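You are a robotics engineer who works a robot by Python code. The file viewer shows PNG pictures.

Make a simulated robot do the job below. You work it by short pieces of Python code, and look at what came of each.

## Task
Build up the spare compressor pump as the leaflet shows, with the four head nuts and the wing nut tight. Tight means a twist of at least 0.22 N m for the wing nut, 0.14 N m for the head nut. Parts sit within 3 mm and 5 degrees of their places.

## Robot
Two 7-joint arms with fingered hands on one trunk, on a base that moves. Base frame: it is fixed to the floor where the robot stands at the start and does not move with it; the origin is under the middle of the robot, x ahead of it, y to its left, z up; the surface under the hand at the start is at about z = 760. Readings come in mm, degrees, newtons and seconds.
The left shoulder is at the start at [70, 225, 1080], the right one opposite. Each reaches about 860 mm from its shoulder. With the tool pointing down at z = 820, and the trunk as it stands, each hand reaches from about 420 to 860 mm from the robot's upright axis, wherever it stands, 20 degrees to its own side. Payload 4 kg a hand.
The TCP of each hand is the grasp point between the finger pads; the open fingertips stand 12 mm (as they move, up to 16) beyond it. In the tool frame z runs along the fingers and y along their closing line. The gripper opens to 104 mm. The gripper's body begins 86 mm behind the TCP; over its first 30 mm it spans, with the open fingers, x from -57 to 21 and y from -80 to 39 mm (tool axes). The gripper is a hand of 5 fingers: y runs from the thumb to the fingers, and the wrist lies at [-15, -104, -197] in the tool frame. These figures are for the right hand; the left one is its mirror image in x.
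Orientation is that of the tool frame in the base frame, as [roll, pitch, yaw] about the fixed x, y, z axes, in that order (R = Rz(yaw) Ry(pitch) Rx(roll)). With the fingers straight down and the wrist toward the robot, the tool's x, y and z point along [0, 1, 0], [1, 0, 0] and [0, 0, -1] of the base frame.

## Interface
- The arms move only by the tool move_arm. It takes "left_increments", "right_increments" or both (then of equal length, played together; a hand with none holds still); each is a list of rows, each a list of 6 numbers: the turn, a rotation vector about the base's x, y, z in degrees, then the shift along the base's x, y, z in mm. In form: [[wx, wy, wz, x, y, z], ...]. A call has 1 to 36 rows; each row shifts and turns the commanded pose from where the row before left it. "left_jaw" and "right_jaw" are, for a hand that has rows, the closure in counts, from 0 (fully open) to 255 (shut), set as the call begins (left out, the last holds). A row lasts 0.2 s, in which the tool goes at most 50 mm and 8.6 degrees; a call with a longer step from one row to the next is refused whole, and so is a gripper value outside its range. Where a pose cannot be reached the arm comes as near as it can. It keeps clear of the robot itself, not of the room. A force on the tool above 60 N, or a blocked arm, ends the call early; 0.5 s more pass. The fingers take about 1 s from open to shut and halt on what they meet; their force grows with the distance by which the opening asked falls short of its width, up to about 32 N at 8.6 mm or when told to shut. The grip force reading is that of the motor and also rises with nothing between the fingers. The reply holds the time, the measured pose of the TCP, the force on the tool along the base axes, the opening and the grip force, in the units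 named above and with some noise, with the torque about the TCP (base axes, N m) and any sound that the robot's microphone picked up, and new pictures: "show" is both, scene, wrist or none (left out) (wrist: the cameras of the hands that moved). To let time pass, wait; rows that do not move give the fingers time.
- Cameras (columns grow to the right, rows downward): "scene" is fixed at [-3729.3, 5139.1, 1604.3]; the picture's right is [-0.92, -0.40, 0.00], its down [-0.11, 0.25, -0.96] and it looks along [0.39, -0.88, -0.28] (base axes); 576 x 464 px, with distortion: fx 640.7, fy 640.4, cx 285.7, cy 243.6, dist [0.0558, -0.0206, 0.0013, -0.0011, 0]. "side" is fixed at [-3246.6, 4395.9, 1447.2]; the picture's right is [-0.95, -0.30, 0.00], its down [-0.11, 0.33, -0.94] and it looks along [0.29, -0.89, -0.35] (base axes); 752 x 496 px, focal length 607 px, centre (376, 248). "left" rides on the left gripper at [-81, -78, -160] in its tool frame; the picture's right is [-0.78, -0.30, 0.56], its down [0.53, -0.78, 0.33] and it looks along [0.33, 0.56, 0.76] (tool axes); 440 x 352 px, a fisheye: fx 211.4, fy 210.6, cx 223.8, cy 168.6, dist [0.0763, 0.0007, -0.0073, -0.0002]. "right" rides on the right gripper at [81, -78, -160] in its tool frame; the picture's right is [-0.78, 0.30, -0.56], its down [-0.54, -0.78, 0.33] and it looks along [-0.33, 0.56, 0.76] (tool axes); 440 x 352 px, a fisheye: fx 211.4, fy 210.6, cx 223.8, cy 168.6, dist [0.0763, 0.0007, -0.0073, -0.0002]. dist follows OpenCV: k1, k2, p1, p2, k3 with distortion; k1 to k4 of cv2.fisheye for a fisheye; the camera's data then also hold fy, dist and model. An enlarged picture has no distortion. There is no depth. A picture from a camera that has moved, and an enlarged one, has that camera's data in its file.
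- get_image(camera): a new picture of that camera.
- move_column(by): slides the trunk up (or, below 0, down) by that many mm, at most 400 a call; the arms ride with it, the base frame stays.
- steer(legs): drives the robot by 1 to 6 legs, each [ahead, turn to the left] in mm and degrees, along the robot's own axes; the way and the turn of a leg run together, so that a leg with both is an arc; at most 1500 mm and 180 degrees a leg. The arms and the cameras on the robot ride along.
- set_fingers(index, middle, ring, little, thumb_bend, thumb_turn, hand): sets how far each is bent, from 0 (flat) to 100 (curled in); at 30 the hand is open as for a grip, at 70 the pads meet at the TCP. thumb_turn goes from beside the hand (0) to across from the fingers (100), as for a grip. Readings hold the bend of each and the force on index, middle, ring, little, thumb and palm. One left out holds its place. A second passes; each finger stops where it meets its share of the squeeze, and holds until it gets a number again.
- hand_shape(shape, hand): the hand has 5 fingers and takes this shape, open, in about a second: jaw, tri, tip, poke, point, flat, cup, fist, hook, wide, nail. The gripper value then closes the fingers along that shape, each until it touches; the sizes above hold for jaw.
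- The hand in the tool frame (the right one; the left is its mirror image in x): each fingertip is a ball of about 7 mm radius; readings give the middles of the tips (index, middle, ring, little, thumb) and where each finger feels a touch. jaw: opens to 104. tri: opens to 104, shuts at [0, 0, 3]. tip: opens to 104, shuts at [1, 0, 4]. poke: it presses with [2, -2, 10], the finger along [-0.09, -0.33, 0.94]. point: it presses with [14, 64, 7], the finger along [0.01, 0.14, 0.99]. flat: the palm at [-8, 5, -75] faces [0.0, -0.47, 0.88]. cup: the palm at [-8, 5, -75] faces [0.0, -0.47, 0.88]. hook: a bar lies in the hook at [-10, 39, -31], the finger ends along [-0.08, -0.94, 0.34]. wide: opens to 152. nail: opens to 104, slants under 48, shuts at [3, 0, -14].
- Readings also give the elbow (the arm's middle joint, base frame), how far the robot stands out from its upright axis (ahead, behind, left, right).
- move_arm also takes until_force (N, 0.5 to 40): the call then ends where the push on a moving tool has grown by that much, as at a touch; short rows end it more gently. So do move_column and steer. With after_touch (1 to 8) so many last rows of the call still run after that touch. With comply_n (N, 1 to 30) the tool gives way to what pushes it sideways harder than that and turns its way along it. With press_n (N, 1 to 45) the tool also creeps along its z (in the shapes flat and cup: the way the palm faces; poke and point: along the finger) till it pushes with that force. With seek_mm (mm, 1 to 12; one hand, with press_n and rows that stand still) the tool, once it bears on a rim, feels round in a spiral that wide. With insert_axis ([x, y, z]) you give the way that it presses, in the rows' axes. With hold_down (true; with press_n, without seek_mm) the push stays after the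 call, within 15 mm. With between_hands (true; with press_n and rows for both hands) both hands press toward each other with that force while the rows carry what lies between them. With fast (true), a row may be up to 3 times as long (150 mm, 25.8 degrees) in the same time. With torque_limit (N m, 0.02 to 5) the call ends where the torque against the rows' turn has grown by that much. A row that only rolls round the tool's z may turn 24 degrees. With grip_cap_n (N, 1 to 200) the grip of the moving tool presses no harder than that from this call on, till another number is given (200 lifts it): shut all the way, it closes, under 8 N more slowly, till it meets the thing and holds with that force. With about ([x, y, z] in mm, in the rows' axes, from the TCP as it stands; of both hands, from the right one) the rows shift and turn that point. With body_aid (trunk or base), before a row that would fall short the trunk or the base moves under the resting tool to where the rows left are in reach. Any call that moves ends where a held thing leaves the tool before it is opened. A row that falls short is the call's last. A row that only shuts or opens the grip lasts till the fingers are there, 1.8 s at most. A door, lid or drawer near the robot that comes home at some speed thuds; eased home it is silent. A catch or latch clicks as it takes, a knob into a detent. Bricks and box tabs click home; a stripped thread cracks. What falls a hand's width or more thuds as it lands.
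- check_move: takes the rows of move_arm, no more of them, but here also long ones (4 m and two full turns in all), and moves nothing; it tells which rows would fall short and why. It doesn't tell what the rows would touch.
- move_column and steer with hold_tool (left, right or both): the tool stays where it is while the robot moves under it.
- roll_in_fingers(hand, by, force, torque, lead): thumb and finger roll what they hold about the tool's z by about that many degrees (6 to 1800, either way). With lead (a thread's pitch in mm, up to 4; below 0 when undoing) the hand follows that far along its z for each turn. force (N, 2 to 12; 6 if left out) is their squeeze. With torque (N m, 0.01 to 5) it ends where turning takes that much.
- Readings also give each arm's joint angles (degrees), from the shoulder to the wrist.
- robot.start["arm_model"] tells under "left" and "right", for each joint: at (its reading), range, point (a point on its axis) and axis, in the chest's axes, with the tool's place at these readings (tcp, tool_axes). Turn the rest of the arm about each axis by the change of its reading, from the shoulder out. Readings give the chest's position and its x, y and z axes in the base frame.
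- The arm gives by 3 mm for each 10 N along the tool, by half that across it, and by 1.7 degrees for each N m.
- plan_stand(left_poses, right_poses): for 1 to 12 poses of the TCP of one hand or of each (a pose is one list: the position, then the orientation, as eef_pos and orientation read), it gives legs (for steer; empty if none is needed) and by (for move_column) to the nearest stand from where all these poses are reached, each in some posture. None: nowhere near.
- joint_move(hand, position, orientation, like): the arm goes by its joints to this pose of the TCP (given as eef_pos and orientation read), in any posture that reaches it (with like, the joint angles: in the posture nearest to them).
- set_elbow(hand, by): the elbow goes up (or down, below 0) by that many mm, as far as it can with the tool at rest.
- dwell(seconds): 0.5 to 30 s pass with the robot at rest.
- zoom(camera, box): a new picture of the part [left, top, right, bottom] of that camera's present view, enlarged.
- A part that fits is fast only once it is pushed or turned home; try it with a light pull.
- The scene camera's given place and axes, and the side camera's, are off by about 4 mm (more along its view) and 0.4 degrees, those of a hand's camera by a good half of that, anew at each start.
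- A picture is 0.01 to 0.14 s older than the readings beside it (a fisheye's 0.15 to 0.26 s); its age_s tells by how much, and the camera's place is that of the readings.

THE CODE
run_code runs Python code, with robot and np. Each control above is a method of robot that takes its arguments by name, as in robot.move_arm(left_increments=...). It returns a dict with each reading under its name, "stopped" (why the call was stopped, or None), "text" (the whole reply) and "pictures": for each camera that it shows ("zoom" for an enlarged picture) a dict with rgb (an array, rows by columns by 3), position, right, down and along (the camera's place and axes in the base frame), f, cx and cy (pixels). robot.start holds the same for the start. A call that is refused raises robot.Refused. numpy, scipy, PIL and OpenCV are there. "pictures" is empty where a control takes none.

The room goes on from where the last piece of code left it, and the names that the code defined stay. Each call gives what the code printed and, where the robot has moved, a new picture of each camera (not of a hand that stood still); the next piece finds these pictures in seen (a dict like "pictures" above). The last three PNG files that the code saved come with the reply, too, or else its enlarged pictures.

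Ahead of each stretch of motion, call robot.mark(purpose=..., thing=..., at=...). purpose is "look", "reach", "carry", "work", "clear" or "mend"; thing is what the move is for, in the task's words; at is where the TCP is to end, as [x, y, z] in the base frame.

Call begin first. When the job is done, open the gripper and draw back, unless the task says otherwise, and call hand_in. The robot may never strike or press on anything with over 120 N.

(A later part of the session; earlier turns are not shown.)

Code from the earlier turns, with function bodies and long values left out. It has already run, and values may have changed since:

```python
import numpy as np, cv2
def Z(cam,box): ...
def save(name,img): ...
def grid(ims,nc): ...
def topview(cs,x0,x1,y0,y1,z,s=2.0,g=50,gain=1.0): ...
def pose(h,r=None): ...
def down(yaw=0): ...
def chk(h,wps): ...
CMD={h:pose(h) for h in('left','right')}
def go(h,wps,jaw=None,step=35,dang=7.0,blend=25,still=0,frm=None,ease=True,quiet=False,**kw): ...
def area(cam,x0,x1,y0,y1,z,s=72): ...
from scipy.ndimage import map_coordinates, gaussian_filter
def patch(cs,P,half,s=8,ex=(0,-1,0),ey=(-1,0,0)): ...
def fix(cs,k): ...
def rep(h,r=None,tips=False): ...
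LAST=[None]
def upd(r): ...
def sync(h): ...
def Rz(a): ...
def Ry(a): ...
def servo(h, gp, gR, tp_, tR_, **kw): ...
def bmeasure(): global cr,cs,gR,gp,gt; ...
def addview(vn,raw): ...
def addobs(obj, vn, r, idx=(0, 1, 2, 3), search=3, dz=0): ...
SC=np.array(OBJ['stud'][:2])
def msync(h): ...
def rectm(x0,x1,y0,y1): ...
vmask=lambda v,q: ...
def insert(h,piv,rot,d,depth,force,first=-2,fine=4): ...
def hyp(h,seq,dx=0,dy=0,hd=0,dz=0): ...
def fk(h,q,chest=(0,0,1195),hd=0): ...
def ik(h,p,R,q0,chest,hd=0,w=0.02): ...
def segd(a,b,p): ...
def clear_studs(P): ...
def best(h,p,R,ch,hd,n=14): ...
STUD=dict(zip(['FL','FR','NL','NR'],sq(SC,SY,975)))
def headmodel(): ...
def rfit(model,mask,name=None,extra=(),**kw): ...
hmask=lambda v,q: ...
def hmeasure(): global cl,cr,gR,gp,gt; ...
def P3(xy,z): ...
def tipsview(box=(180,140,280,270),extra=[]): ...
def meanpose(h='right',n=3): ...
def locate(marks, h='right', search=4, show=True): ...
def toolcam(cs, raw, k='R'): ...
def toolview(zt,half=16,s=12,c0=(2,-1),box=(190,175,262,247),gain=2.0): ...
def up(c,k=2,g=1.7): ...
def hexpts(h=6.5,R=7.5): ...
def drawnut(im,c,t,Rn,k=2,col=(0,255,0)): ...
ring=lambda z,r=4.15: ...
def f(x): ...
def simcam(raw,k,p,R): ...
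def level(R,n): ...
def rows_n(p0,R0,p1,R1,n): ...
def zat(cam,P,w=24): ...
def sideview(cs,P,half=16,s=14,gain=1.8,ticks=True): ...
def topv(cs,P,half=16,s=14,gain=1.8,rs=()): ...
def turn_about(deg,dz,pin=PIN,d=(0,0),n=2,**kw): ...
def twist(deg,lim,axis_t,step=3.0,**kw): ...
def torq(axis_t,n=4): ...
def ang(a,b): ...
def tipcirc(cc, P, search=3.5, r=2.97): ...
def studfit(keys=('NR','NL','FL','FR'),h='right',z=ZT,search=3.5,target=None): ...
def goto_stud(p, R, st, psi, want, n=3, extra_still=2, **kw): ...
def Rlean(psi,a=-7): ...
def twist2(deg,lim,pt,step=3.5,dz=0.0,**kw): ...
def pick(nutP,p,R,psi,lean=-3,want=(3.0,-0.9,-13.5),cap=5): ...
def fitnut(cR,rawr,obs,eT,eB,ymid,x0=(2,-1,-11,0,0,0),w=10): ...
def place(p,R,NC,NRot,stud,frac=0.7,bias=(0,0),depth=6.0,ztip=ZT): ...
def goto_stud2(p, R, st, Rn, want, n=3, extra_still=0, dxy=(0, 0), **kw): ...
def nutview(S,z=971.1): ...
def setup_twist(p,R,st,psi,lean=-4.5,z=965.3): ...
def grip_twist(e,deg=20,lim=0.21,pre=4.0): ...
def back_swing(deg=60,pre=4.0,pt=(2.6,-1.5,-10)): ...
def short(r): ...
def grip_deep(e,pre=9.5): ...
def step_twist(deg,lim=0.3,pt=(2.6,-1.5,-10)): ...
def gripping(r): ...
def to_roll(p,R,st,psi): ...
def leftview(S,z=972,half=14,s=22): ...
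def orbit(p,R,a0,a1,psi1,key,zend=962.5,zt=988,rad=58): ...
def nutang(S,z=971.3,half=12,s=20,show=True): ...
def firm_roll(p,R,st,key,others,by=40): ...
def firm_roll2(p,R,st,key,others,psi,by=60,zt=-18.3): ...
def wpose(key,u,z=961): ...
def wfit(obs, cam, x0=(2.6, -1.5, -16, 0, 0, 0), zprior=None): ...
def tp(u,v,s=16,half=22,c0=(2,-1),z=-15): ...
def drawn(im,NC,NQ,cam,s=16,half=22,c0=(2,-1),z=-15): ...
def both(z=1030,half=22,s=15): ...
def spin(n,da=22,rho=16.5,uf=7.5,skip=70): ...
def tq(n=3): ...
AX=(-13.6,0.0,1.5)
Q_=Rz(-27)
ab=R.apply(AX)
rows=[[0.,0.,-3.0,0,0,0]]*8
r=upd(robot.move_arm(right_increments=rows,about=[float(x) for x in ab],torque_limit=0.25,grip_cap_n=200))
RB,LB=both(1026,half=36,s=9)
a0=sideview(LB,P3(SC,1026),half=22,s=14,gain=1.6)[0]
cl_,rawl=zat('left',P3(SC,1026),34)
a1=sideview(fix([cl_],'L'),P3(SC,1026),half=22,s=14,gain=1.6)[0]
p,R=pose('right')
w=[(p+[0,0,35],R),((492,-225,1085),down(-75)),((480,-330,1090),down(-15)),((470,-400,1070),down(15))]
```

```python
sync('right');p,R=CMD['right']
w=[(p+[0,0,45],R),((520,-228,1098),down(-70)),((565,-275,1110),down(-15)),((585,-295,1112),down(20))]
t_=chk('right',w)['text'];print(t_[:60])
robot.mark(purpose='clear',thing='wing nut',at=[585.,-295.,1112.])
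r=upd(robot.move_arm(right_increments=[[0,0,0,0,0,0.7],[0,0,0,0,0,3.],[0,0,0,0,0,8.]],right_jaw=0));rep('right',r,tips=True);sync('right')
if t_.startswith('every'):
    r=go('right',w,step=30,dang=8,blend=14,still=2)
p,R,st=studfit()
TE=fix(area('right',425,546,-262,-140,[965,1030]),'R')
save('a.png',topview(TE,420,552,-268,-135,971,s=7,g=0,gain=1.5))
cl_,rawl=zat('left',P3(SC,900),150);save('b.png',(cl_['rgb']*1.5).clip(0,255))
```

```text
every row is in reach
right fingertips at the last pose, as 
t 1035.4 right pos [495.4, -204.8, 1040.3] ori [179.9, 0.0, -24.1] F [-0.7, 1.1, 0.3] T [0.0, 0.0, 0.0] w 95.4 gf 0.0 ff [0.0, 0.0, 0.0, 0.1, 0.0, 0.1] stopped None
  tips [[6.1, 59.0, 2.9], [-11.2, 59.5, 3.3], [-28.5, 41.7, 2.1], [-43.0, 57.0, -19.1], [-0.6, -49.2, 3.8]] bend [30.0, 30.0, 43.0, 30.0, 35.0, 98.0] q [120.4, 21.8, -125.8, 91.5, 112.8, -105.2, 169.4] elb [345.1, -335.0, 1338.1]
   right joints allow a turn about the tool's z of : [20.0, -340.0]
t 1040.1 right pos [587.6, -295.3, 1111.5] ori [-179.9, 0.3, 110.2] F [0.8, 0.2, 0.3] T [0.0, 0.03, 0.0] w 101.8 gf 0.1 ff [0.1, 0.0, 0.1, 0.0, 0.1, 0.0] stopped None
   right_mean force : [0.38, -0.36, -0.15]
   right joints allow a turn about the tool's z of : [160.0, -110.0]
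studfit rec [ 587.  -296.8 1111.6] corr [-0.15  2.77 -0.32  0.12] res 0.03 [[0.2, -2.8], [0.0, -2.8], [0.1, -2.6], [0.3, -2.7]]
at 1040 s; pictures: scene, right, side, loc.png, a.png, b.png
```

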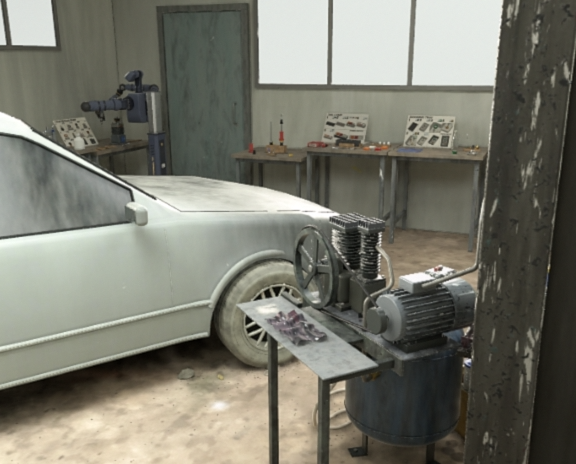

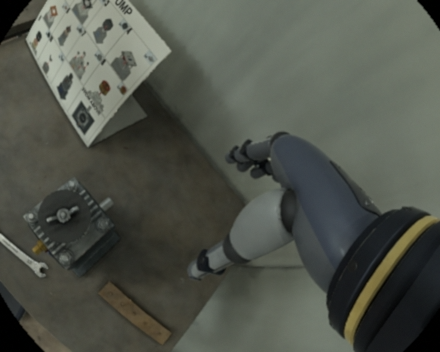

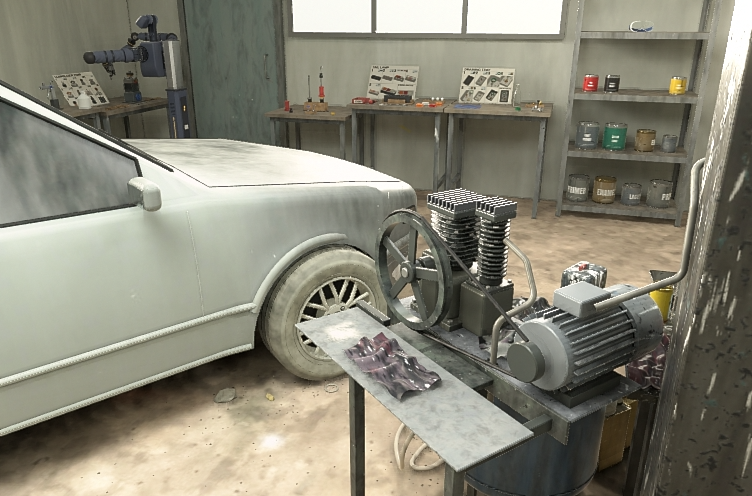

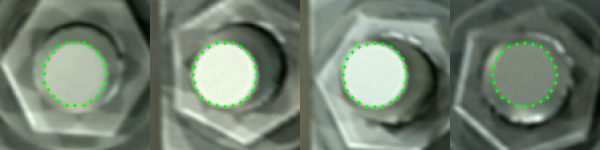

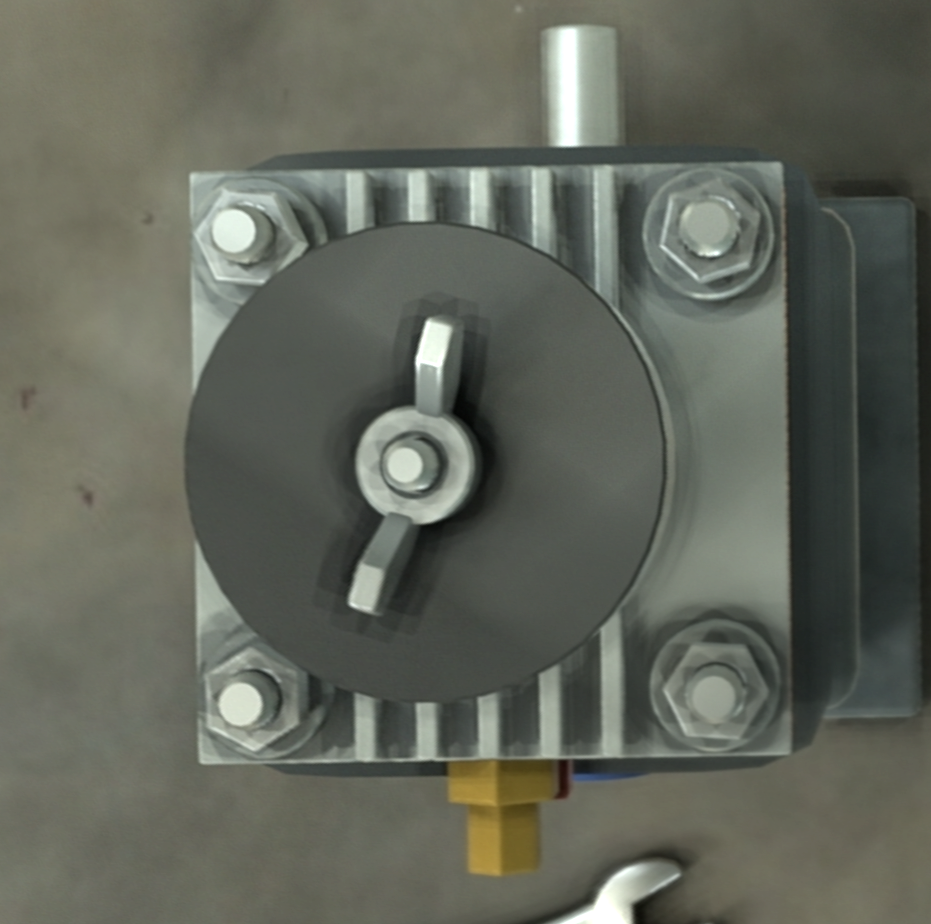

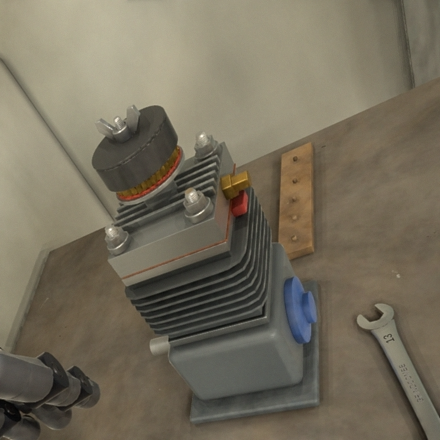

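```python
def hexang(key):
    S=STUD[key];cc=fix([zat('right',P3(S,971),22)[0]],'R');P=P3(S,971.0)+np.array([0.15,-2.7,0]);s=20;half=11
    im,t=patch(cc,P,half,s);g=gaussian_filter(np.log(im.astype(float).mean(2)+12),1.5);gy,gx=np.gradient(g);c0=half*s
    def sc(x):
        a,b,th,ap=x;v=0
        for k in range(6):
            an_=np.radians(th+30+60*k);n=np.array([np.cos(an_),np.sin(an_)]);tt=np.array([-n[1],n[0]])
            q=np.array([a,b])+ap*n+np.linspace(-2.8,2.8,15)[:,None]*tt
            U=c0-q[:,1]*s;V=c0-q[:,0]*s
            d=-map_coordinates(gx,[V,U],order=1)*n[1]-map_coordinates(gy,[V,U],order=1)*n[0]
            v+=np.sqrt(abs(d.mean()))
        return v
    best=max((sc((a,b,th,6.45)),a,b,th) for a in np.arange(-.9,1,.3) for b in np.arange(-.9,1,.3) for th in np.arange(-30,30,3))
    from scipy.optimize import minimize
    x0=np.array([*best[1:],6.45]);o=minimize(lambda x:-sc(x),x0,method='Nelder-Mead',options=dict(initial_simplex=x0+np.r_[np.zeros((1,4)),np.diag([.1,.1,1.5,.1])]))
    a,b,th,ap=o.x;v=cv2.normalize(im,None,0,255,cv2.NORM_MINMAX).copy()
    for k in range(6):
        an_=np.radians(th+60*k);rr=ap/np.cos(np.pi/6);cv2.circle(v,(int(c0-(b+rr*np.sin(an_))*s),int(c0-(a+rr*np.cos(an_))*s)),3,(255,0,0),-1)
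    print(key,o.x.round(2));return v
save('a.png',grid([hexang(k) for k in('FL','FR','NL','NR')],2))
```

```text
FL [-0.44  0.03 25.05  6.5 ]
FR [ -0.33  -0.36 -11.81   6.44]
NL [-0.22  0.01  2.08  6.54]
NR [ 0.17 -0.27 26.69  6.71]
at 1040 s; pictures: a.png
```

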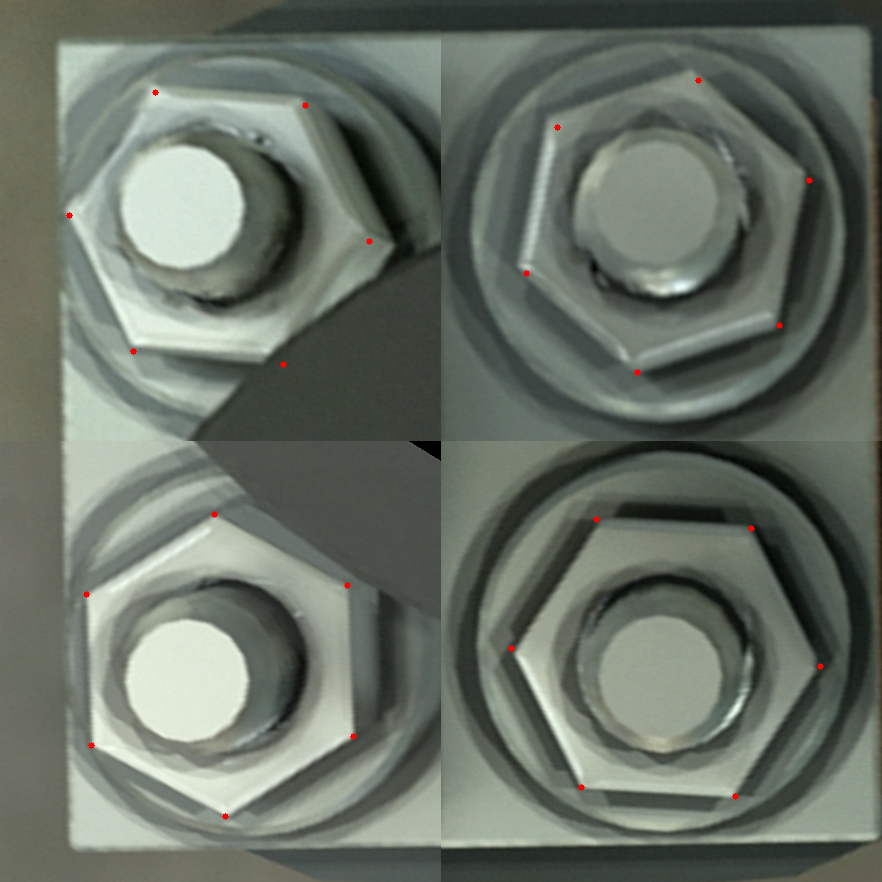

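```python
a=zat('left',P3(SC,985),64)[0]['rgb'];b=zat('left',P3(SC,860),90)[0]['rgb'];c1=Z('left',(100,0,440,340))['rgb'];d=Z('right',(0,130,220,350))['rgb']
save('a.png',(grid([a,b,c1,d],2)*1.45).clip(0,255))
```

```text
at 1040 s; pictures: a.png
```

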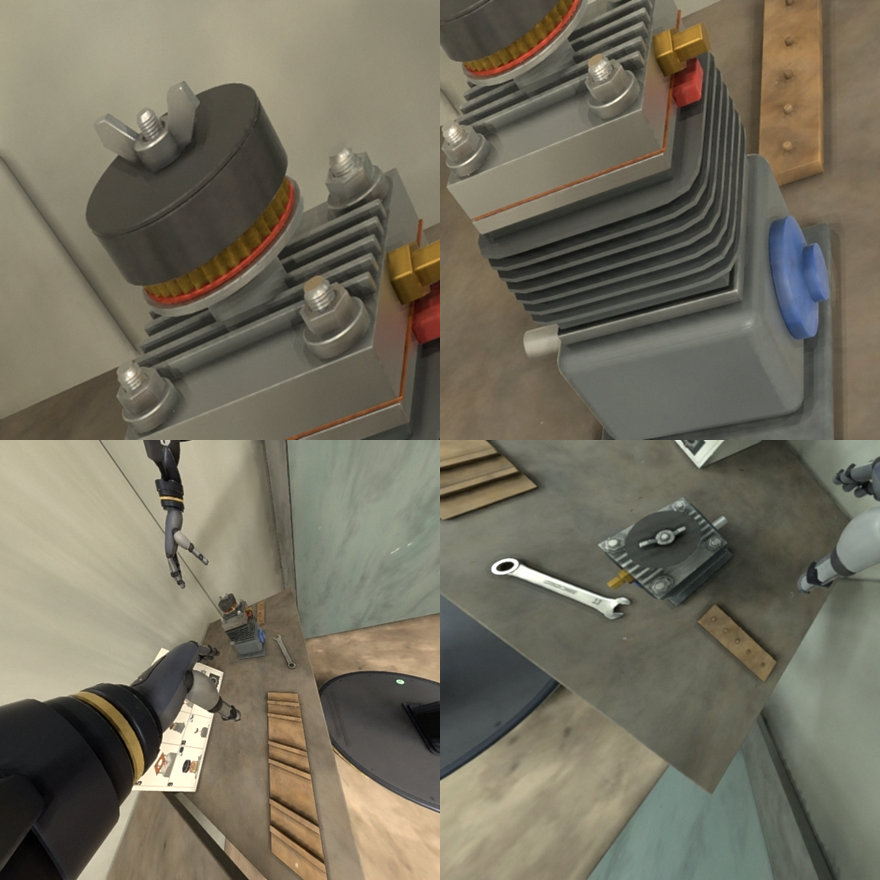

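Request:
hand_in()

```text
Handed in.
```

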